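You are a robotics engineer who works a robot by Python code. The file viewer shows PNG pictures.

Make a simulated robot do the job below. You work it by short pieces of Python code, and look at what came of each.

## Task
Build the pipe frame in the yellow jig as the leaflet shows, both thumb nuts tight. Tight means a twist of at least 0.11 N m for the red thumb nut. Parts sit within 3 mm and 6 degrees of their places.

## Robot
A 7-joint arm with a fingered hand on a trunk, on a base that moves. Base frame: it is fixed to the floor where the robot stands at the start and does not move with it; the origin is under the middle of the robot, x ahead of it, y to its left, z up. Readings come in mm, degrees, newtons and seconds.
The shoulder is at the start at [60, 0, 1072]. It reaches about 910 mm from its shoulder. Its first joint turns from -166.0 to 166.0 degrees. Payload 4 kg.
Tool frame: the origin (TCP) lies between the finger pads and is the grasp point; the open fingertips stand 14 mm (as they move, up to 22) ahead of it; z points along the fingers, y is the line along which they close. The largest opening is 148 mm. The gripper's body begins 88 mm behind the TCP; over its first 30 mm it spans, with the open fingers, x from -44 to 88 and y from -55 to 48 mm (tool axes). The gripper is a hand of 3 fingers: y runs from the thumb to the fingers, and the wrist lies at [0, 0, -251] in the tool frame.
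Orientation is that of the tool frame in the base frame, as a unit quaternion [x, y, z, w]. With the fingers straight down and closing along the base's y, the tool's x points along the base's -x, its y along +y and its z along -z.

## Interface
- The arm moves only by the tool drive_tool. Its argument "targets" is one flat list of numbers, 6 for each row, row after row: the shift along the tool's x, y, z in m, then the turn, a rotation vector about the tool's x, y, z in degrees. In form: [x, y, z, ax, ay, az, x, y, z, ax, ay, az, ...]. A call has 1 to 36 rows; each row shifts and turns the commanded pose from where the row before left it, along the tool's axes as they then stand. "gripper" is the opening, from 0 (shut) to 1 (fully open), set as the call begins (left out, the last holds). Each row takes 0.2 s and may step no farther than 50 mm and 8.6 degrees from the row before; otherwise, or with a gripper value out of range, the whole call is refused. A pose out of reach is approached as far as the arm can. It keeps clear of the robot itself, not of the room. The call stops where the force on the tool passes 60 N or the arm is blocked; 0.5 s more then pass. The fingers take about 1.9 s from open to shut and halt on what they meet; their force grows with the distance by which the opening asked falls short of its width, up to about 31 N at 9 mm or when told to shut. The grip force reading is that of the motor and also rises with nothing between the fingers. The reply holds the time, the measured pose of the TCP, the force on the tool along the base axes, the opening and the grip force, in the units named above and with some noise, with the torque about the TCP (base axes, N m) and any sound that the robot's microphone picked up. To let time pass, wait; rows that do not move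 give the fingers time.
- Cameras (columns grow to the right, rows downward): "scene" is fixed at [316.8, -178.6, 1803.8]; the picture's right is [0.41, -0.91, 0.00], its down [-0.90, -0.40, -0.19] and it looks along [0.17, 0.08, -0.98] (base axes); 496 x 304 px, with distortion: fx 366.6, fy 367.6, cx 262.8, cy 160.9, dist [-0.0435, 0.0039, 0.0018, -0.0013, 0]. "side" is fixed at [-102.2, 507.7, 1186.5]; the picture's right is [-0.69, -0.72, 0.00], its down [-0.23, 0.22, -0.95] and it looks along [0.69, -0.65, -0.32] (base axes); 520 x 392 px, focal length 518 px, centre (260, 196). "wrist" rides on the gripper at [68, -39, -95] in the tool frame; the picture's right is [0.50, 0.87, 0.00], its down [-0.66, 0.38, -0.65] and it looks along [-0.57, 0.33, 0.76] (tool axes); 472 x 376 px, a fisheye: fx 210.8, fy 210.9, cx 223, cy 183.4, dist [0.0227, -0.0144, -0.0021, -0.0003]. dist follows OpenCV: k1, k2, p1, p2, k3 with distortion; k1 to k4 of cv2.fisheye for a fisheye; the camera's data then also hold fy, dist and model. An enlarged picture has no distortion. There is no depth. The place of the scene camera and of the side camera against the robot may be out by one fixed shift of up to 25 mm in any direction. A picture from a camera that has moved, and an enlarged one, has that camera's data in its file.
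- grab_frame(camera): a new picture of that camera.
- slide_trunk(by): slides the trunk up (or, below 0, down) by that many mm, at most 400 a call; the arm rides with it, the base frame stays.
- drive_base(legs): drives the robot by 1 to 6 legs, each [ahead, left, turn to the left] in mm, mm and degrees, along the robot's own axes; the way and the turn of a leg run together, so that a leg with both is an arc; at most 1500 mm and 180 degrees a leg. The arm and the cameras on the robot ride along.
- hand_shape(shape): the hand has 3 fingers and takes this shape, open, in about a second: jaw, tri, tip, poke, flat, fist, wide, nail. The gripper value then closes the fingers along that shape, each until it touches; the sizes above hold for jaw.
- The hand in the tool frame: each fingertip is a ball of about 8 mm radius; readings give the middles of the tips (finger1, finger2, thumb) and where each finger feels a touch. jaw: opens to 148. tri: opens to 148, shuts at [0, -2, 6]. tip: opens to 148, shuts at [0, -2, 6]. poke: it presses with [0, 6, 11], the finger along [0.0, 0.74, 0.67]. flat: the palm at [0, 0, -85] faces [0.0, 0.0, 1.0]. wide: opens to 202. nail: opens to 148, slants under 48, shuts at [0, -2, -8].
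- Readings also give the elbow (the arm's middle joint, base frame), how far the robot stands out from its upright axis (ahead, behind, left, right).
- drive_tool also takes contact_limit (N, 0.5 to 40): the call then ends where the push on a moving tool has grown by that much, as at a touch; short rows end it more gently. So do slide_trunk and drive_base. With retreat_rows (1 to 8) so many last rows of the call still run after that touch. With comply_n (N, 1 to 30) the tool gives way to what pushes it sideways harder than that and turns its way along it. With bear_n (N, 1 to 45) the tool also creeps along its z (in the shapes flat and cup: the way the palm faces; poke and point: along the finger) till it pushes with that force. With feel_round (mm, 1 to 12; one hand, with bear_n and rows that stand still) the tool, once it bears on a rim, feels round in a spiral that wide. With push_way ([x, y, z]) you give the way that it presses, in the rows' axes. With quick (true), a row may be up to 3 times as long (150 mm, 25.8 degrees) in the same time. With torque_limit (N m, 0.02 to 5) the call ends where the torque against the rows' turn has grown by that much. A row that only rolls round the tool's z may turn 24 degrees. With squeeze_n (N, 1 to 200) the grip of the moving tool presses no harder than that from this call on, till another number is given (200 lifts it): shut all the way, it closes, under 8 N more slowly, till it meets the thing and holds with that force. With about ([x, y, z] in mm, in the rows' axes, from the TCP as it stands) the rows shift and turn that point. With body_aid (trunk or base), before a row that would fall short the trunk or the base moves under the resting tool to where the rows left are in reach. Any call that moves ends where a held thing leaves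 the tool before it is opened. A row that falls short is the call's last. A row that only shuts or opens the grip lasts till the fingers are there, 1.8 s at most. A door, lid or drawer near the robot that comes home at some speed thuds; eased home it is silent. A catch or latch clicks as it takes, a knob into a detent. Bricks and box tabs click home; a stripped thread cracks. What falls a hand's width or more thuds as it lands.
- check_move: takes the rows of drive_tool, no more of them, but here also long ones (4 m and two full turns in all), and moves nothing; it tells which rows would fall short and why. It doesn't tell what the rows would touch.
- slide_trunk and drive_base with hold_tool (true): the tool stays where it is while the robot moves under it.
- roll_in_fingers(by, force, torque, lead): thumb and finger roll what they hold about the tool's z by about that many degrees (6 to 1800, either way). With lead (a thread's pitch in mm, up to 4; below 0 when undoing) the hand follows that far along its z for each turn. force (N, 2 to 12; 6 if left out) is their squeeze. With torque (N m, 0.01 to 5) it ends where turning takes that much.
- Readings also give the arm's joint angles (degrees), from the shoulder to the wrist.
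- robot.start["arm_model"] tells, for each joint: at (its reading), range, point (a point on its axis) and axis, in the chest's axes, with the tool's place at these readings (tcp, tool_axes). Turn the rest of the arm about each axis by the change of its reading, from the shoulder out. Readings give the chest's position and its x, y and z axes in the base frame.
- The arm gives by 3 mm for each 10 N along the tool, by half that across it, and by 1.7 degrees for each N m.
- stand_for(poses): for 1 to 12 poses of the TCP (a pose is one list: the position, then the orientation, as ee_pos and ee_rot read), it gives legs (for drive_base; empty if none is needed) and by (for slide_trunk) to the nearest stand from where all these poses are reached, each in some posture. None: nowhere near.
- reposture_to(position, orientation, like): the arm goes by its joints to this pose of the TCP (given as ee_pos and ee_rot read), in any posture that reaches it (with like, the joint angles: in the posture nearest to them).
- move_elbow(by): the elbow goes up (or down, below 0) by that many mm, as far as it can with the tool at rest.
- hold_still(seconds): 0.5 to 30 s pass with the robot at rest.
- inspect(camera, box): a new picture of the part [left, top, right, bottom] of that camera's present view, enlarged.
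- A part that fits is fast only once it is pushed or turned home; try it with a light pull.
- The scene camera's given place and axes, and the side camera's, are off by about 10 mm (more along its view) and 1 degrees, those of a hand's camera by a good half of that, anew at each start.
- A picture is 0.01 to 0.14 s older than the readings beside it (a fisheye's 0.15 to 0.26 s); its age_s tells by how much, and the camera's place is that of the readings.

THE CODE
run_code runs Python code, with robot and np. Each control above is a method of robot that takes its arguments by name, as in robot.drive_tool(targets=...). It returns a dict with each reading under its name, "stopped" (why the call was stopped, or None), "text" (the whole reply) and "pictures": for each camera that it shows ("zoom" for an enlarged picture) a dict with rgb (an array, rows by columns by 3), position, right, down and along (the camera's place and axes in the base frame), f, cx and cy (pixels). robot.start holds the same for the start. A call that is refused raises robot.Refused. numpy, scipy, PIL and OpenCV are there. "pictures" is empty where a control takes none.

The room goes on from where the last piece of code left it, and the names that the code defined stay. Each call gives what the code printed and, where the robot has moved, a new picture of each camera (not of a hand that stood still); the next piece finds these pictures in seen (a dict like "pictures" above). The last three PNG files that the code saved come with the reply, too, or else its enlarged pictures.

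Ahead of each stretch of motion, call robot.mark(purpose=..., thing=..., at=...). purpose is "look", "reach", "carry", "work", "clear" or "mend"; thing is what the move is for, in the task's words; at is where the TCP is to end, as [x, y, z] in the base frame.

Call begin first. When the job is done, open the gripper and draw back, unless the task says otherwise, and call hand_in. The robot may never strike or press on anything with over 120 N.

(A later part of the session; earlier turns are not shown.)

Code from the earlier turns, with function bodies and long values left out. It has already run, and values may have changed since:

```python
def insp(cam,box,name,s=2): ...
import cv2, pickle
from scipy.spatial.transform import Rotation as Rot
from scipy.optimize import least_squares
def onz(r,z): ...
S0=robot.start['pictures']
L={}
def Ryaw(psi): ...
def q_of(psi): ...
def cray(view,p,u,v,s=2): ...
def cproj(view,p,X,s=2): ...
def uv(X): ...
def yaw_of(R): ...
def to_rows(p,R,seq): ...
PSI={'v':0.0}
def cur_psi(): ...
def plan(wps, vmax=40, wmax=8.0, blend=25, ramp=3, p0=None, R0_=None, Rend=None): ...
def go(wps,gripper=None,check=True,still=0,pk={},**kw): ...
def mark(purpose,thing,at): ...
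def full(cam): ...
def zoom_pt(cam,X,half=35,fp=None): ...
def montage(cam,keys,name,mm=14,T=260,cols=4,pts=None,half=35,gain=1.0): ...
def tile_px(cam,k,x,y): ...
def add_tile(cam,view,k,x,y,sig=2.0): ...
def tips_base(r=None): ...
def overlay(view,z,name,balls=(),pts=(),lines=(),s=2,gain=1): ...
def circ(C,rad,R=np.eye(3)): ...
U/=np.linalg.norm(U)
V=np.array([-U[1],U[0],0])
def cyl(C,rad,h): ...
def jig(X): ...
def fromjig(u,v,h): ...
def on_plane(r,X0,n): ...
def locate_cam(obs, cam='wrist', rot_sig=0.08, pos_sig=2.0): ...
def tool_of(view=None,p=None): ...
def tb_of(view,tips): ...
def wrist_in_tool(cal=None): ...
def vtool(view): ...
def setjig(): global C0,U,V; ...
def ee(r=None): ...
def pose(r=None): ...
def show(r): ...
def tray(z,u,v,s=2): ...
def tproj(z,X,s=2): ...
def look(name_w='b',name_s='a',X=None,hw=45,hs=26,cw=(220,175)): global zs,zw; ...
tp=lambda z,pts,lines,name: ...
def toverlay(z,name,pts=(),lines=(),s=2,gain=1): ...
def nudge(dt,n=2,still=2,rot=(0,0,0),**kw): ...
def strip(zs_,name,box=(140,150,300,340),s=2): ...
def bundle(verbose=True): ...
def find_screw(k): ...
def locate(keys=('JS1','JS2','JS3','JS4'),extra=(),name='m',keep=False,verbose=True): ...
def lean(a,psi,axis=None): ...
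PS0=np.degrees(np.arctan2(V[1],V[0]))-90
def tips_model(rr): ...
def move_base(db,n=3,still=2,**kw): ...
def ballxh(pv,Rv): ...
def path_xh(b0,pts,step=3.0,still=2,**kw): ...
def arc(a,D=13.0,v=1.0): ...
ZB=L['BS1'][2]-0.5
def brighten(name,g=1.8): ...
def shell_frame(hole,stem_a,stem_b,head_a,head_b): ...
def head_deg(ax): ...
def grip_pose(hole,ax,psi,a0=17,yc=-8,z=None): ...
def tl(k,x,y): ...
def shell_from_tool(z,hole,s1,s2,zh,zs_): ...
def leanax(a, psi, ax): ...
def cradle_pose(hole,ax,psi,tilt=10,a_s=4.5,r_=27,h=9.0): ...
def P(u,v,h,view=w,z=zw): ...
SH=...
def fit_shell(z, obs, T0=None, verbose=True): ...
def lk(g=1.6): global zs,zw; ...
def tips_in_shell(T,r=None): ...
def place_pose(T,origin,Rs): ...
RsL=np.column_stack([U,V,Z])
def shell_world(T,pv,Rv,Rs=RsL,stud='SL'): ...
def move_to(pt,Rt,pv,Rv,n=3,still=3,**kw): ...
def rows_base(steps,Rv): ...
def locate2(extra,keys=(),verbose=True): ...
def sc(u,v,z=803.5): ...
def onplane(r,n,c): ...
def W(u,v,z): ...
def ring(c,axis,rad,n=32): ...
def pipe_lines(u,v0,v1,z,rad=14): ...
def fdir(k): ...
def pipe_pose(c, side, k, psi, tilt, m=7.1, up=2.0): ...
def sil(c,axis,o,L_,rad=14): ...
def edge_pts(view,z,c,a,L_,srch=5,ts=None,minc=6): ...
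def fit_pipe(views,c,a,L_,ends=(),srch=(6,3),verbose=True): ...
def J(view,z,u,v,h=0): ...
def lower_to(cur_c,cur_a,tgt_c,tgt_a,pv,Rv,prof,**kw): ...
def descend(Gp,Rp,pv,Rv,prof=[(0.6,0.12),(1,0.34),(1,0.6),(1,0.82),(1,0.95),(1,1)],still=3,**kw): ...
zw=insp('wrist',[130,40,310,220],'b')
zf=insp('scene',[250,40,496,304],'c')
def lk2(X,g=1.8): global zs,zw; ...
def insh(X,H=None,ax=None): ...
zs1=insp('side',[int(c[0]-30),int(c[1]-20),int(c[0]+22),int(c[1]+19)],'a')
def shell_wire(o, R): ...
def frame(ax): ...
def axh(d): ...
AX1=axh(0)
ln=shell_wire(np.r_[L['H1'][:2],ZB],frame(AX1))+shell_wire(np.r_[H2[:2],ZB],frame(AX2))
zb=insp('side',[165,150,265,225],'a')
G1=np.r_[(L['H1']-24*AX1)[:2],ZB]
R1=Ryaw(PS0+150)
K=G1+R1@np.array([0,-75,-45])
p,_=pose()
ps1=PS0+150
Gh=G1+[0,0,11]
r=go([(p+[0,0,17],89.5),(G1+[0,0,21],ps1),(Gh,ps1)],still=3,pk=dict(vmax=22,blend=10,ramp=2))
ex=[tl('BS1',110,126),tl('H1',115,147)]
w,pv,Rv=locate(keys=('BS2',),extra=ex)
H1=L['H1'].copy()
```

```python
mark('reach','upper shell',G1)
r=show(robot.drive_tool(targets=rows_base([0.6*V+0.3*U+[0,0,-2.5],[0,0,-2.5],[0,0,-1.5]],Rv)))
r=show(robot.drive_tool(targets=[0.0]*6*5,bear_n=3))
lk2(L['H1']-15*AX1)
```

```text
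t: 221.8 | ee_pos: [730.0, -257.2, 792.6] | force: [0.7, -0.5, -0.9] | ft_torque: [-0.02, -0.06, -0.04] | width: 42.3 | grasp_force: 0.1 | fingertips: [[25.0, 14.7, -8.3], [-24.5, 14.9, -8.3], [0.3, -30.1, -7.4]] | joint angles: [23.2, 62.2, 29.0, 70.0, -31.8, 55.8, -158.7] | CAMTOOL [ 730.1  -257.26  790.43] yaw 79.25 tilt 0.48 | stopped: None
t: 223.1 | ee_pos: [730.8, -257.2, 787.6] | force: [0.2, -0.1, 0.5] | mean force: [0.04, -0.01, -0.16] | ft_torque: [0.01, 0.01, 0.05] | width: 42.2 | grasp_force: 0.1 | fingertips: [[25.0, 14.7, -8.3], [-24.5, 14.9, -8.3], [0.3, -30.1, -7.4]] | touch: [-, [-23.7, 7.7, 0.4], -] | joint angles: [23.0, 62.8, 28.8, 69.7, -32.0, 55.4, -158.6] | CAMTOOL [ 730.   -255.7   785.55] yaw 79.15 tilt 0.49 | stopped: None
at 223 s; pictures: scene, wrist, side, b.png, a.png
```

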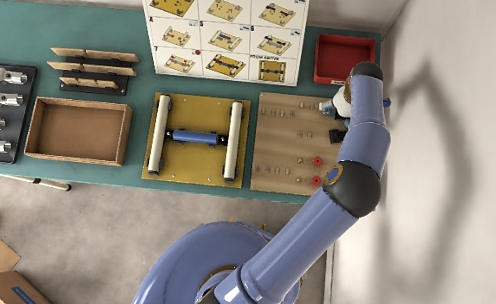

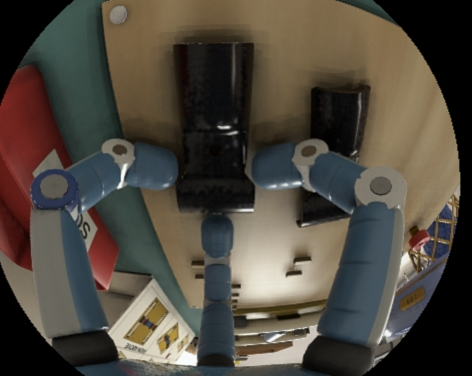

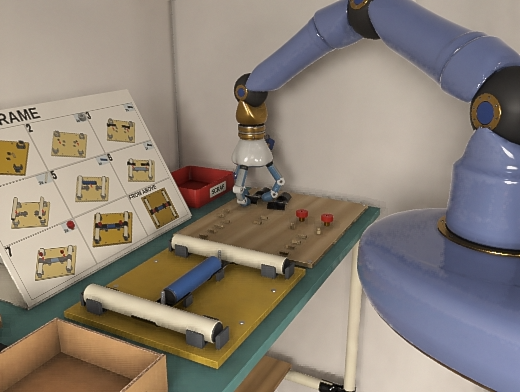

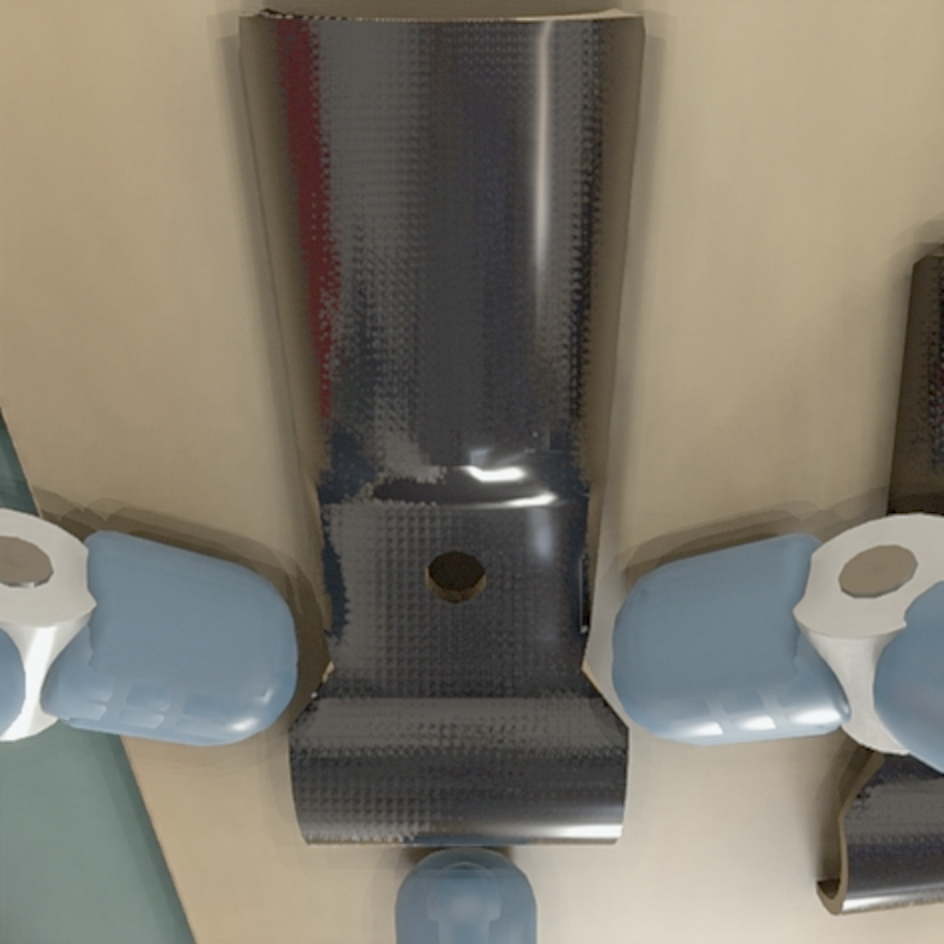

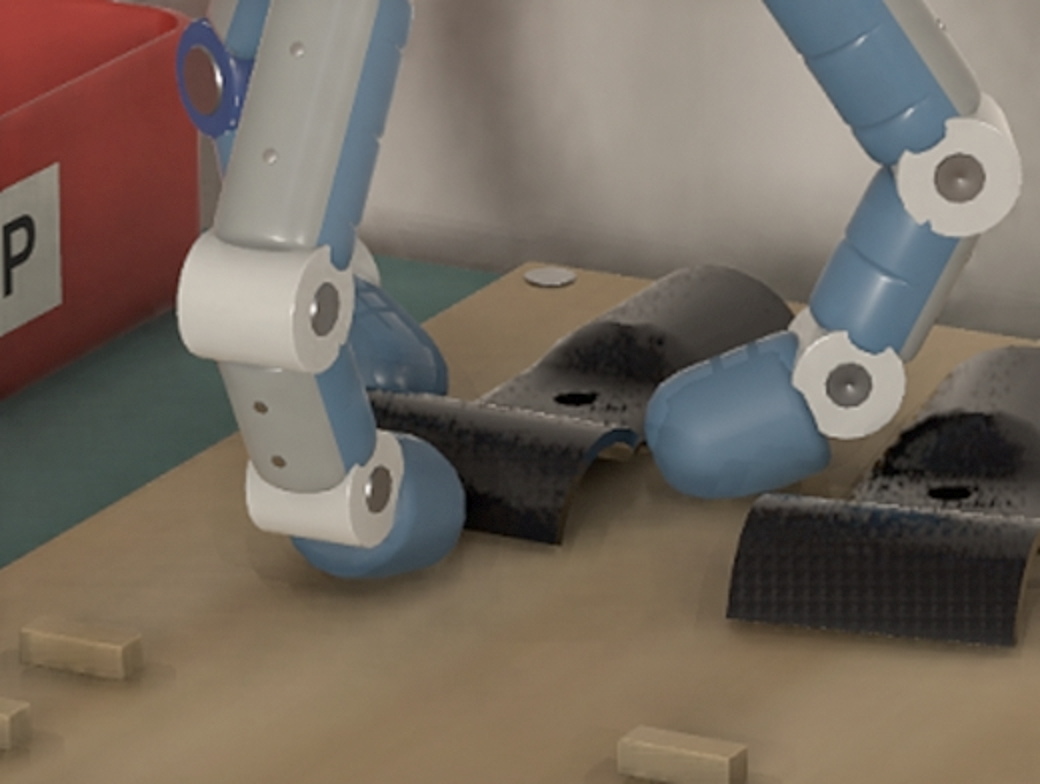

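```python
r=show(robot.drive_tool(targets=[0.0]*6*3,bear_n=3))
r=show(robot.drive_tool(targets=[0.0]*6*4,bear_n=3,gripper=24/148,squeeze_n=5))
lk2(L['H1']-15*AX1)
```

```text
t: 224.0 | ee_pos: [730.3, -256.6, 787.4] | force: [-0.3, 0.7, 3.4] | mean force: [-0.21, 0.18, 3.14] | ft_torque: [0.06, 0.0, 0.02] | width: 42.6 | grasp_force: 0.1 | fingertips: [[25.0, 14.7, -8.3], [-25.3, 15.7, -8.7], [0.2, -29.2, -7.6]] | touch: [-, [-21.8, 11.4, -0.7], [0.0, -29.3, -1.2]] | joint angles: [23.1, 62.8, 28.8, 69.9, -31.9, 55.2, -158.6] | CAMTOOL [ 730.84 -255.18  785.73] yaw 79.21 tilt 0.37 | stopped: None
t: 225.0 | ee_pos: [730.3, -256.5, 787.0] | force: [-0.7, 0.5, 0.6] | mean force: [0.08, 0.57, 2.72] | ft_torque: [0.01, -0.03, -0.01] | width: 36.8 | grasp_force: 4.5 | fingertips: [[22.0, 12.2, -8.9], [-22.9, 13.0, -9.1], [0.2, -25.3, -9.0]] | touch: [[18.1, 11.5, -4.1], [-18.8, 10.1, -4.0], [-0.3, -20.7, -4.2]] | joint angles: [23.1, 62.8, 28.8, 69.9, -32.0, 55.2, -158.6] | CAMTOOL [ 730.9  -255.21  785.32] yaw 79.23 tilt 0.38 | stopped: None
at 225 s; pictures: scene, wrist, side, b.png, a.png
```

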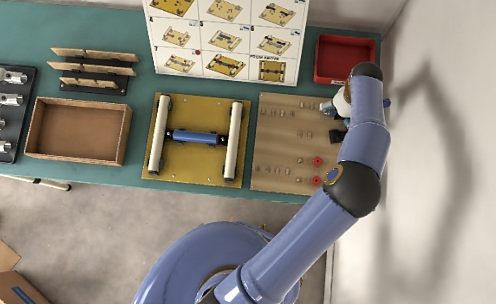

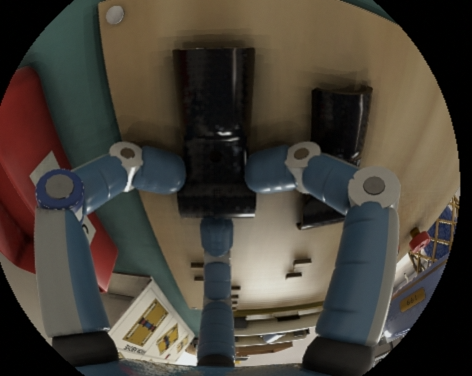

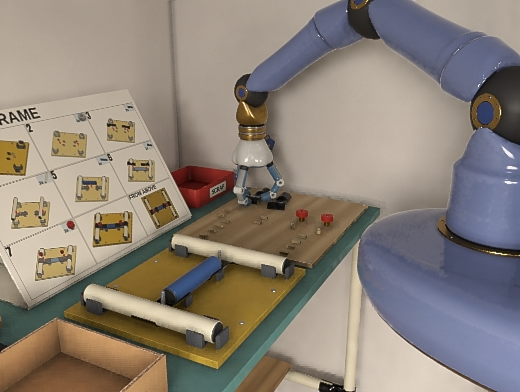

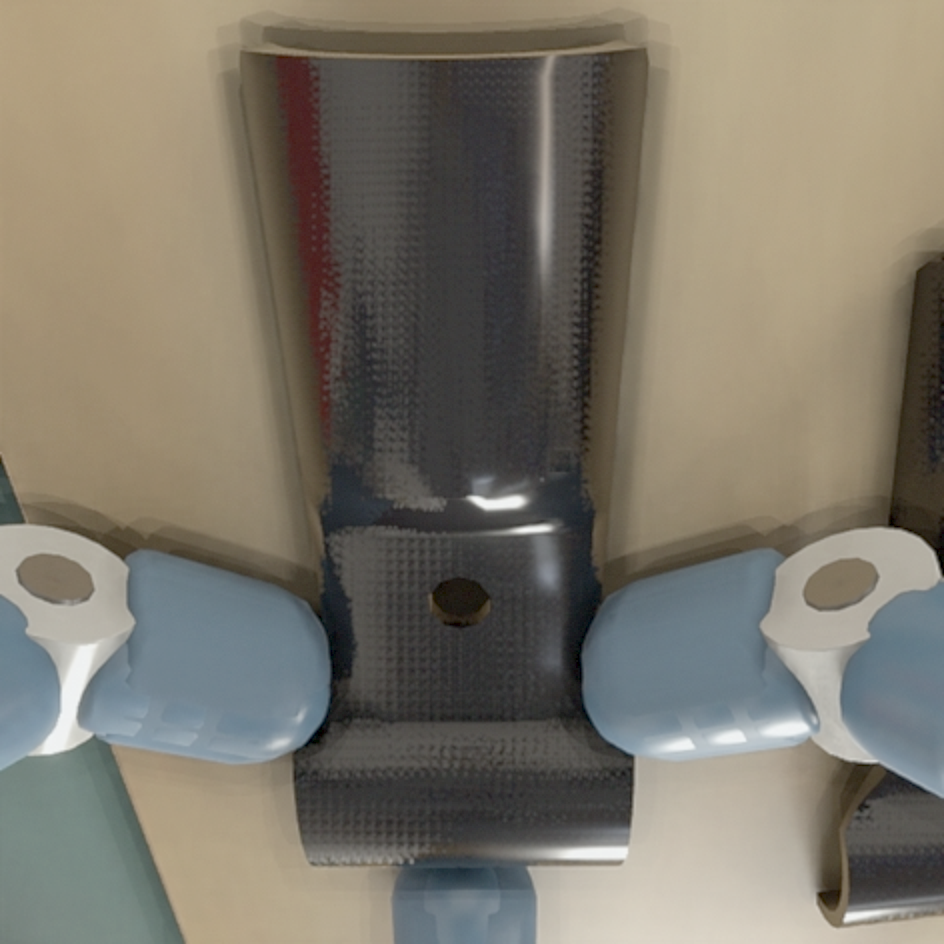

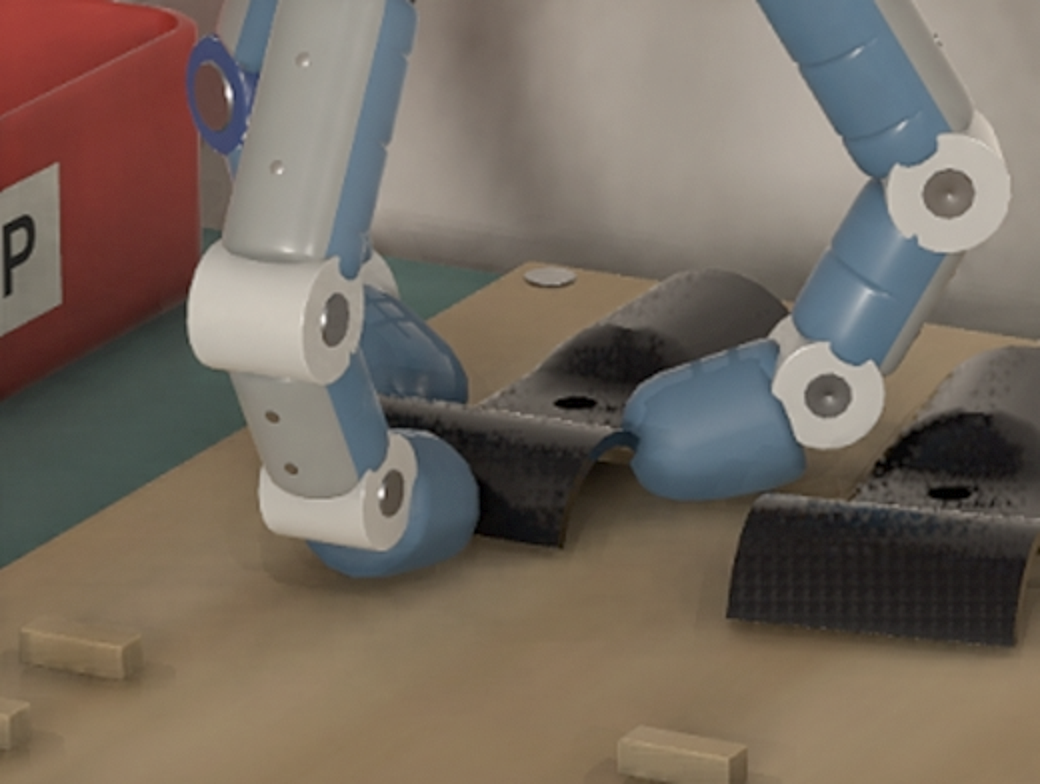

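```python
mark('carry','upper shell',pose()[0]+[0,0,10])
r=move_base([0,0,10],n=3,still=3)
lk2(L['H1']-15*AX1+[0,0,5])
```

```text
t: 226.3 | ee_pos: [728.5, -255.6, 796.9] | force: [-0.1, -0.8, -1.2] | mean force: [0.12, -0.32, -0.39] | ft_torque: [0.01, 0.01, 0.01] | width: 36.1 | grasp_force: 5.0 | fingertips: [[22.0, 12.2, -8.9], [-22.9, 13.0, -9.1], [0.2, -25.3, -9.0]] | touch: [[18.2, 11.3, -3.7], [-19.4, 9.3, -3.2], [-1.9, -20.5, -5.2]] | joint angles: [23.3, 61.9, 29.1, 70.0, -31.7, 56.1, -158.8] | CAMTOOL [ 730.1  -257.15  794.71] yaw 79.26 tilt 0.44 | stopped: None
at 226 s; pictures: scene, wrist, side, b.png, a.png
```

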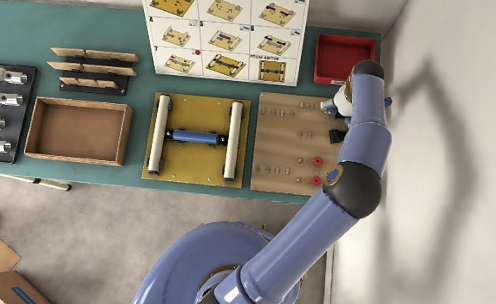

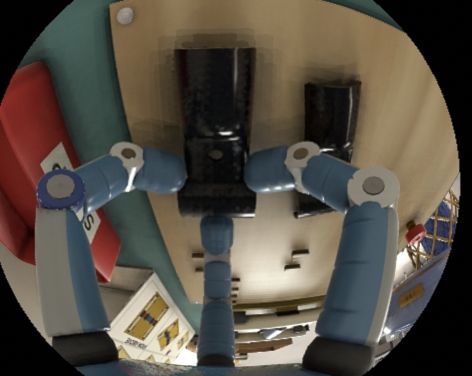

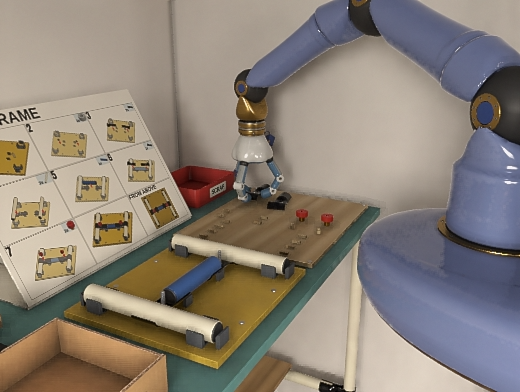

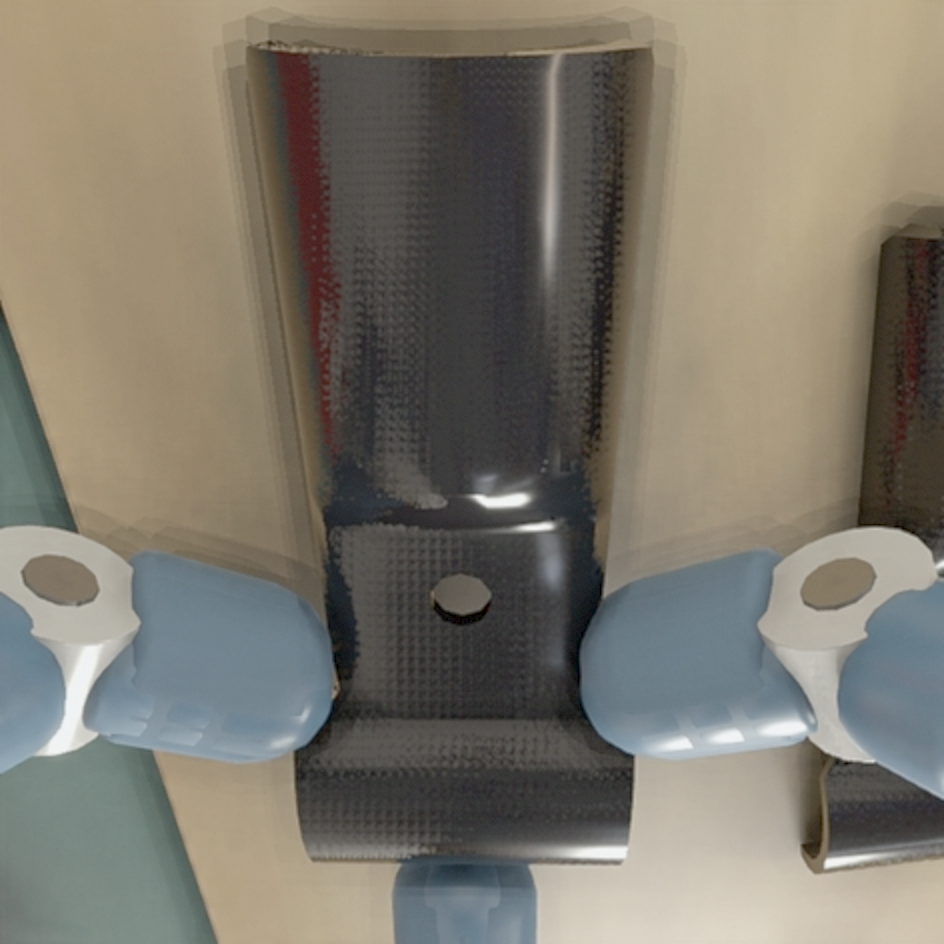

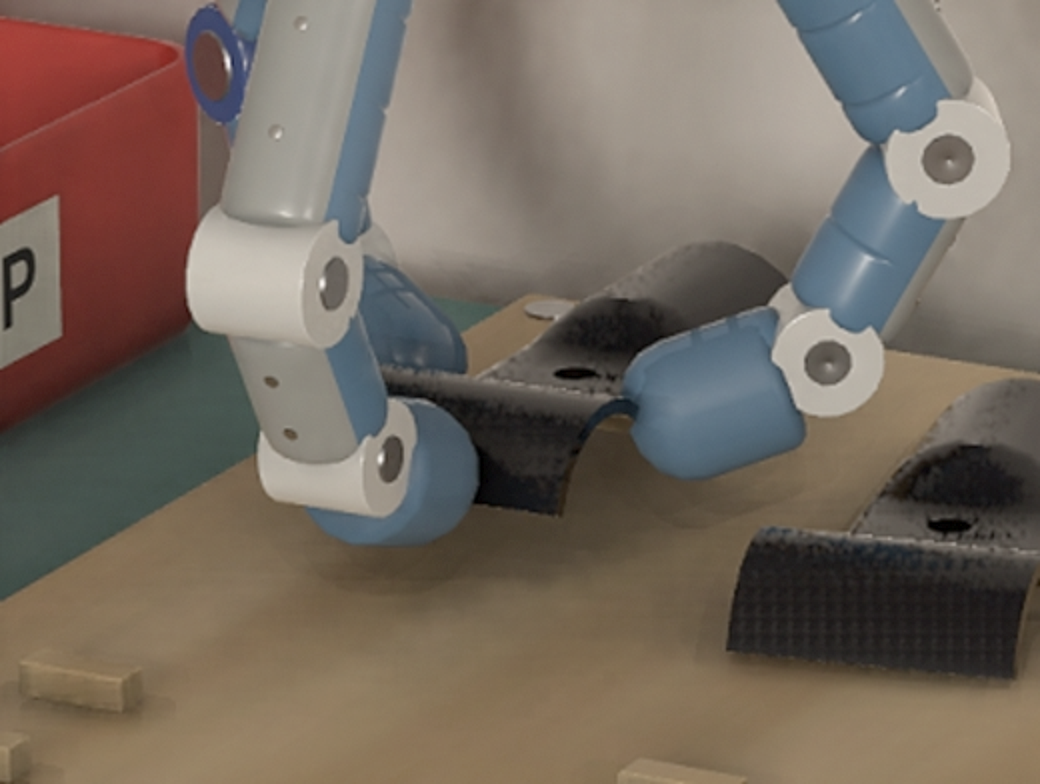

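```python
SHL=dict(SH)
SHU=dict(hole=(0,0,5.2),e1=(46.4,15.3,.8),e2=(46.4,-15.3,.8),t1=(-18.5,19.7,7.6),t2=(-18.5,-19.7,7.6),etop=(46.4,0,11.8))
zwa=zw
r=show(robot.hold_still(seconds=1.0))
lk2(L['H1']-15*AX1+[0,0,5])
a_=zwa['rgb'].astype(float).mean(2); b_=zw['rgb'].astype(float).mean(2)
for nm,(y0,y1,x0,x1) in dict(hole=(270,330,200,260),end=(10,50,110,340),head=(400,440,140,330)).items():
    print(nm,cv2.phaseCorrelate(a_[y0:y1,x0:x1].copy(),b_[y0:y1,x0:x1].copy())[0])
```

```text
t: 227.3 | ee_pos: [728.5, -255.6, 796.8] | force: [0.3, -0.3, -0.1] | mean force: [-0.12, 0.16, -0.7] | ft_torque: [0.01, -0.01, -0.01] | width: 36.1 | grasp_force: 5.0 | fingertips: [[22.0, 12.2, -8.9], [-22.9, 13.0, -9.1], [0.2, -25.3, -9.0]] | touch: [[18.4, 11.3, -4.3], [-19.1, 8.6, -4.3], [-1.8, -20.5, -5.9]] | joint angles: [23.3, 61.9, 29.1, 70.0, -31.7, 56.1, -158.8] | CAMTOOL [ 730.11 -257.15  794.71] yaw 79.26 tilt 0.43 | stopped: None
hole (-0.02172430924519375, 0.056970344175930165)
end (0.02028987080166189, 0.05503406829233626)
head (0.04201999325218253, -0.01316082586538414)
at 227 s; pictures: scene, wrist, side, b.png, a.png
```

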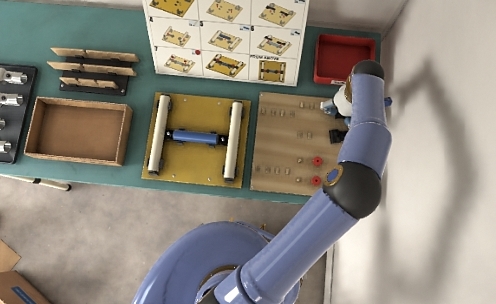

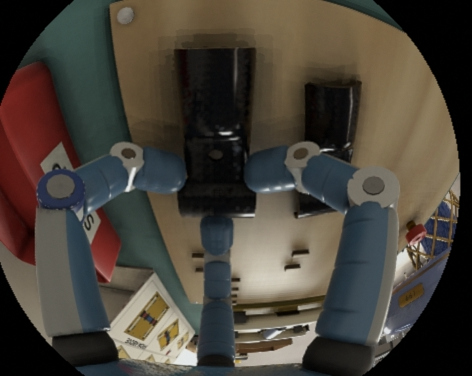

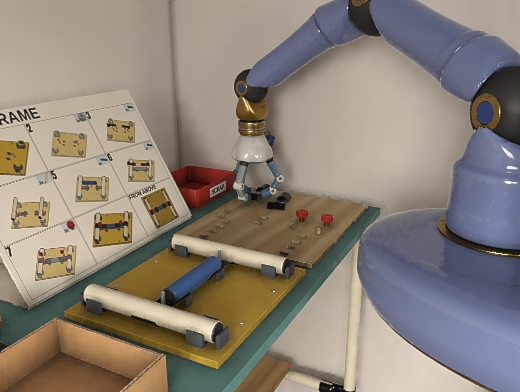

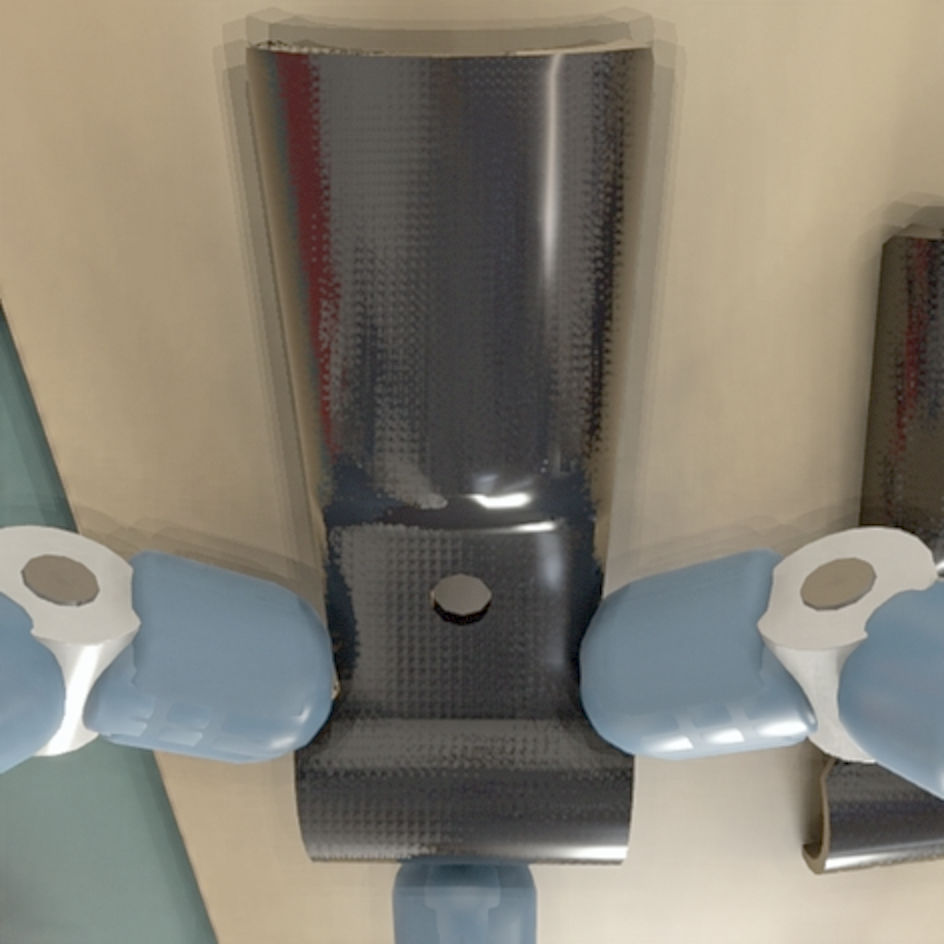

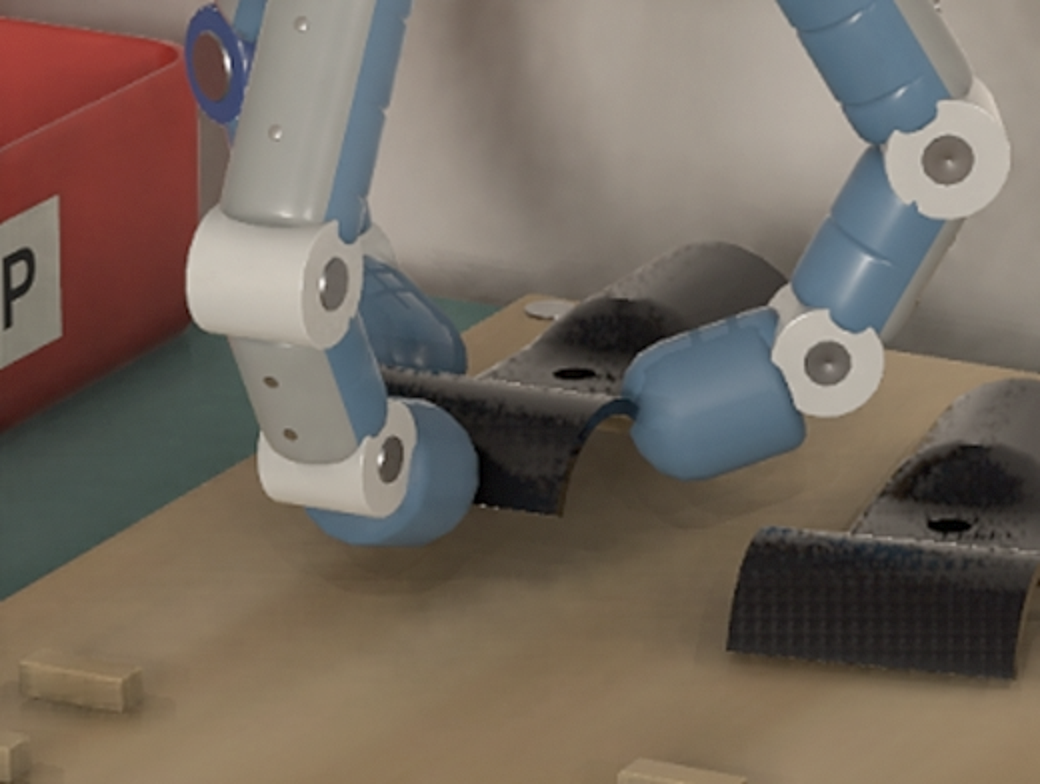

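```python
SH=SHU
p,Rn=pose(); T0u=(Rn.T@(23.0*AX1+[0,0,1.5]),Rn.T@frame(AX1))
TU=fit_shell(zw,dict(hole=(461,598),e1=(247,47),e2=(653,46),t1=(295,768),t2=(633,768),etop=(450,58)),T0=T0u)
tips_in_shell(TU)
toverlay(zw,'b',lines=shell_wire(*TU),gain=1.8)
pH,RH=place_pose(TU,[*L['SL'][:2],828.0],RsL); ps=yaw_of(RH); print(pH,ps,np.degrees(np.arccos(-RH[2,2])))
if np.degrees(np.arccos(-RH[2,2]))<4:
    PSI['v']=79.26
    mark('carry','upper shell',pH)
    r=go([(np.r_[p[:2]-6*U[:2]-2*V[:2],838],79.2),(np.r_[pH[:2]+6*U[:2],840],ps),(pH,ps)],still=3,pk=dict(vmax=26,blend=25,ramp=5,Rend=RH))
    zw=insp('wrist',[130,50,310,230],'c'); brighten('c',1.8)
    c=cproj('side',S0['side'],L['SL'],s=1).round().astype(int)
    zs=insp('side',[int(c[0]-44),int(c[1]-36),int(c[0]+44),int(c[1]+30)],'a'); brighten('a',1.3)
```

```text
rms px 5.2 dt [-0.5  -0.72  2.83] drot(roll,pitch,yaw) [ 0.48  3.06 -0.24]
tip in shell frame [ -9.68 -20.76   4.42]
tip in shell frame [-49.06   0.69   2.01]
tip in shell frame [-10.12  22.61   3.89]
[456.49 185.87 822.47] 79.49619722466507 3.445186994395293
29 rows
t: 233.4 | ee_pos: [456.6, 187.9, 826.7] | force: [-1.1, -0.6, -0.4] | mean force: [0.34, -0.06, -0.43] | ft_torque: [-0.02, 0.04, 0.03] | width: 35.2 | grasp_force: 4.8 | fingertips: [[22.7, 12.4, -7.4], [-22.0, 11.8, -9.2], [0.4, -24.3, -8.3]] | touch: [[18.0, 10.4, -3.6], [-18.9, 7.9, -4.3], [-3.6, -19.8, -3.3]] | joint angles: [-29.8, 45.8, 30.4, 98.2, -32.7, 47.8, -93.0] | CAMTOOL [457.   188.26 824.29] yaw 79.36 tilt 3.36 | stopped: None
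at 233 s; pictures: scene, wrist, side, b.png, c.png, a.png
```

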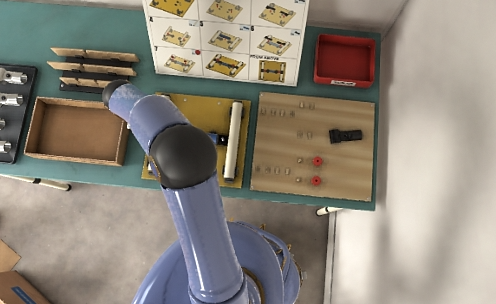

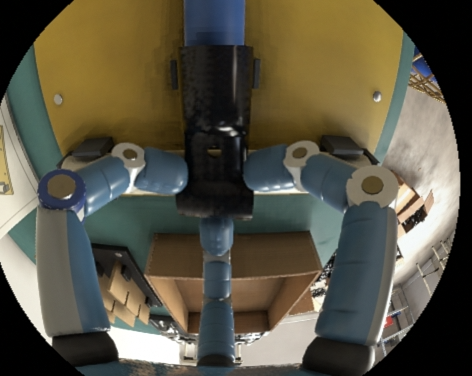

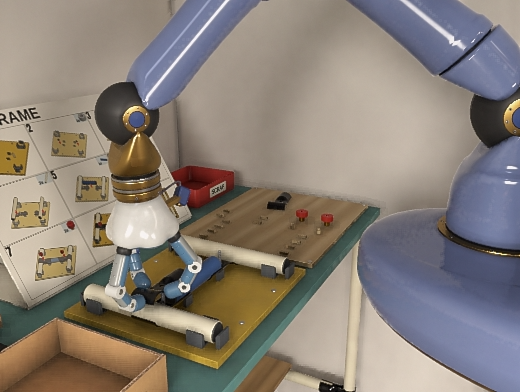

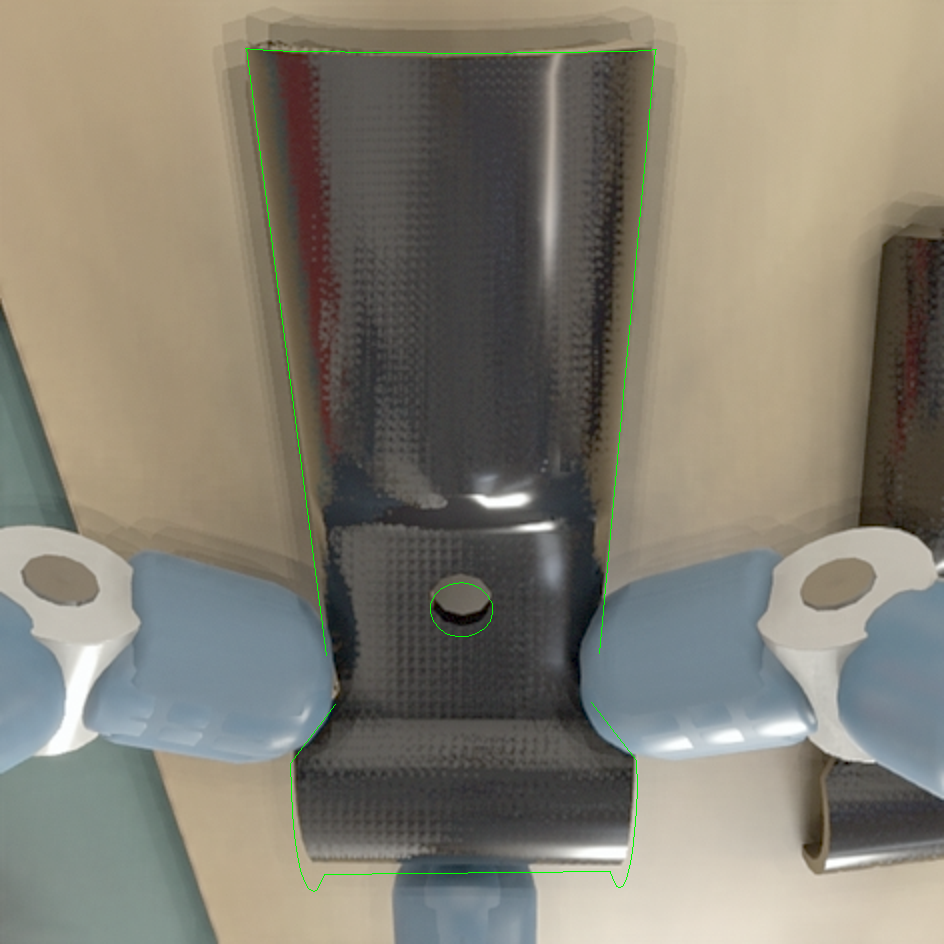

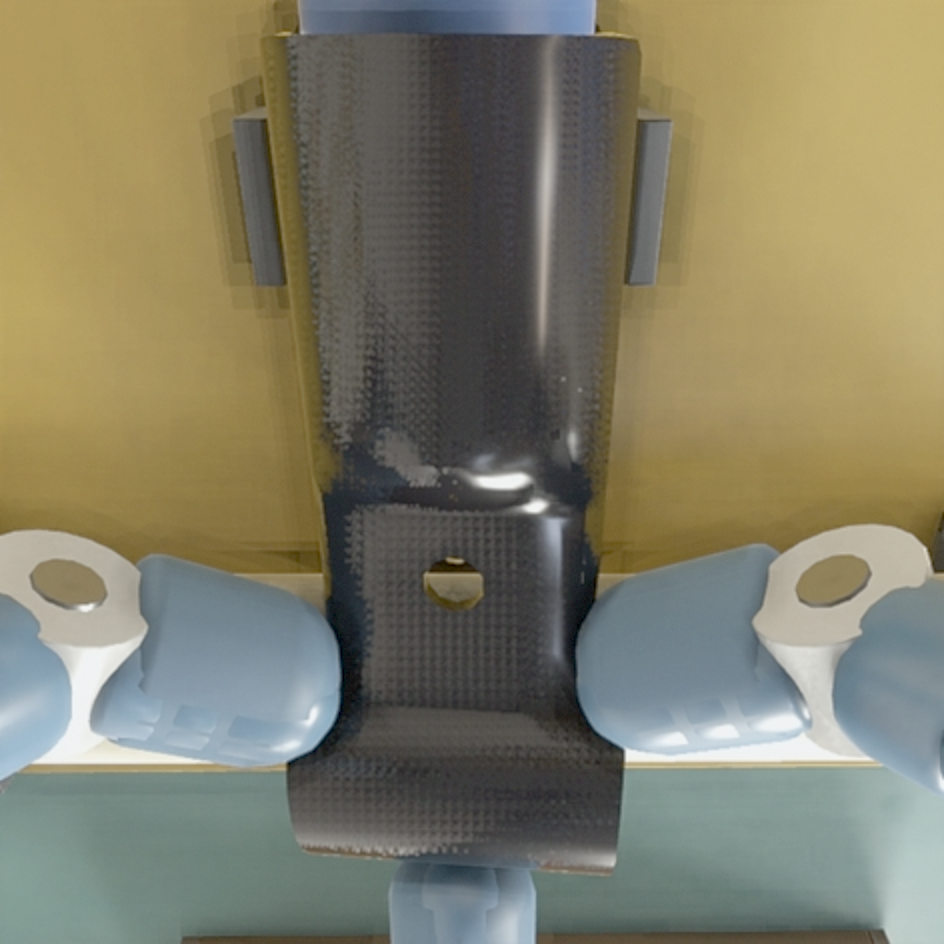

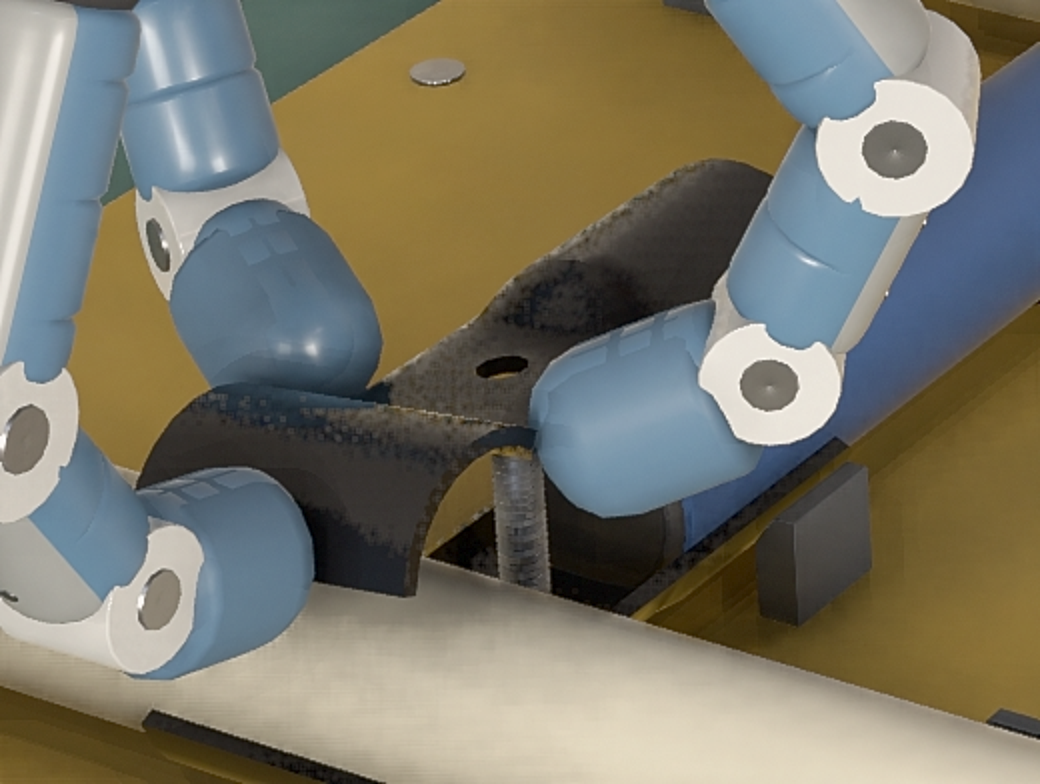

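```python
w,pv,Rv=locate()
def fit_upper(pts,head_sil=(),stem_sil=(),init=None,verbose=True):
    # pts: (ray, model point); *_sil: rays tangent to the head's / stem's outer cylinder
    o0,R0_=init
    def mod(x): return o0+x[:3],R0_@Rot.from_rotvec(x[3:]/50).as_matrix()
    def res(x):
        o,R=mod(x); r=[]
        for (ro,d),m in pts: r+=list(np.cross(o+R@np.array(m,float)-ro,d/np.linalg.norm(d)))
        for rays,c_,a_ in((head_sil,(-29.3,0,-4.6),R[:,1]),(stem_sil,(0,0,-4.6),R[:,0])):
            for ro,d in rays:
                n=np.cross(d,a_); r.append(abs((o+R@np.array(c_)-ro)@n)/np.linalg.norm(n)-16.4)
        return np.r_[r,x*0.003]
    s=least_squares(res,np.zeros(6),loss='soft_l1',f_scale=0.3)
    if verbose: print('max res %.2f'%np.abs(s.fun).max())
    return mod(s.x)
cw=lambda u,v:cray(w,zw,u,v); cs=lambda u,v:cray('side',zs,u,v)
o,R=fit_upper([(cw(454,585),SHU['hole']),(cw(262,37),SHU['e1']),(cw(641,38),SHU['e2']),(cs(502,367),SHU['hole']),(cs(408,595),(-44.7,-19.7,.8))],
  head_sil=[cw(297,852),cw(615,875),cs(225,383),cs(490,421)],stem_sil=[cs(520,270),cs(680,170)],init=(pv+Rv@TU[0],Rv@TU[1]))
TU=(Rv.T@(o-pv),Rv.T@R)
def report(o,R,Rs,stud):
    e=np.degrees(Rot.from_matrix(Rs.T@R).as_rotvec()); hb=o+R@[0,0,4.0]-L[stud]
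    print('hole-stud u %.2f v %.2f z %.2f'%(hb@U,hb@V,hb[2]),'roll,pitch,yaw',e,'origin z',o[2])
report(o,R,RsL,'SL'); tips_in_shell(TU)
overlay(w,zw,'b',lines=shell_wire(o,R),pts=[L['SL']],gain=1.8); overlay('side',zs,'a',lines=shell_wire(o,R),pts=[L['SL']],gain=1.3)
```

```text
w56 ['JS1', 'JS3'] d [-0.69 -1.11 -0.26 -0.03 -0.09 -0.01] cost 0.9 tool [456.16 187.06 823.99] yaw 79.41
max res 0.40
hole-stud u -0.31 v 0.61 z 7.50 roll,pitch,yaw [-6.56  0.93  0.25] origin z 825.6726171566013
tip in shell frame [-10.15 -21.98   4.16]
tip in shell frame [-48.63   0.81   5.39]
tip in shell frame [-11.25  20.66   9.25]
at 233 s; pictures: b.png, a.png
```

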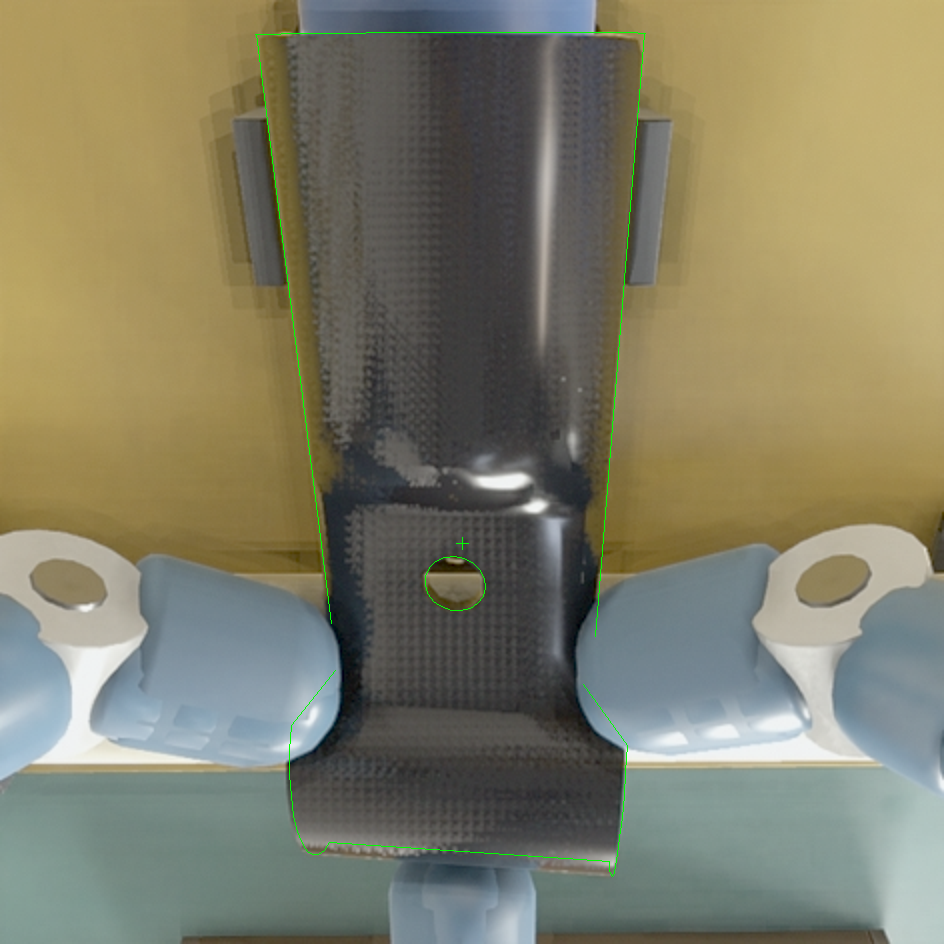

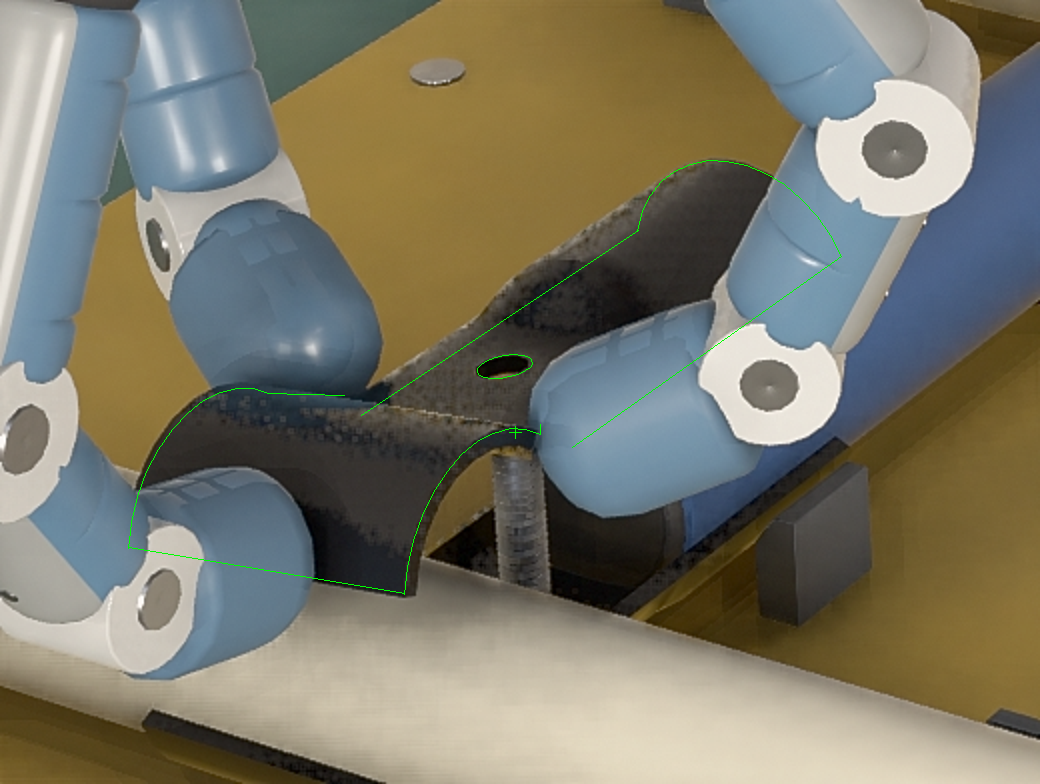

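```python
pt,Rt=place_pose(TU,[*L['SL'][:2],822.1+1.0-2.8],RsL)
mark('carry','upper shell',pt)
r=move_to(pt,Rt,pv,Rv,n=4,still=2)
zw=insp('wrist',[130,50,310,230],'b'); brighten('b',1.8)
zs=insp('side',[int(c[0]-44),int(c[1]-36),int(c[0]+44),int(c[1]+30)],'a'); brighten('a',1.3)
w,pv,Rv=locate(); o,R=pv+Rv@TU[0],Rv@TU[1]; report(o,R,RsL,'SL')
zh=insp('wrist',[200,138,228,166],'c')
overlay(w,zh,'c',pts=[L['SL'],o+R@[0,0,5.2]],lines=[circ(L['SL'],1.7),circ(o+R@[0,0,5.2],3.25)],gain=1.8)
```

```text
t: 235.1 | ee_pos: [456.6, 186.9, 820.3] | force: [0.9, -0.4, -0.3] | mean force: [-0.17, 0.08, -0.58] | ft_torque: [0.0, -0.02, -0.04] | width: 34.6 | grasp_force: 5.6 | fingertips: [[22.7, 12.4, -7.4], [-22.0, 11.8, -9.2], [0.6, -24.3, -8.0]] | touch: [[17.6, 9.5, -3.3], [-18.9, 8.5, -3.1], [-3.9, -21.0, -4.3]] | joint angles: [-34.3, 42.8, 25.8, 103.9, -38.6, 40.3, -85.0] | CAMTOOL [455.86 188.65 818.16] yaw 79.18 tilt 7.06 | stopped: None
w57 ['JS1', 'JS3'] d [ 0.25 -2.96  0.78 -0.05  0.01 -0.03] cost 2.5 tool [456.17 185.63 818.89] yaw 79.15
hole-stud u 0.97 v -0.54 z 2.62 roll,pitch,yaw [0.15 0.25 0.2 ] origin z 820.7669408177907
at 235 s; pictures: scene, wrist, side, b.png, a.png, c.png
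```

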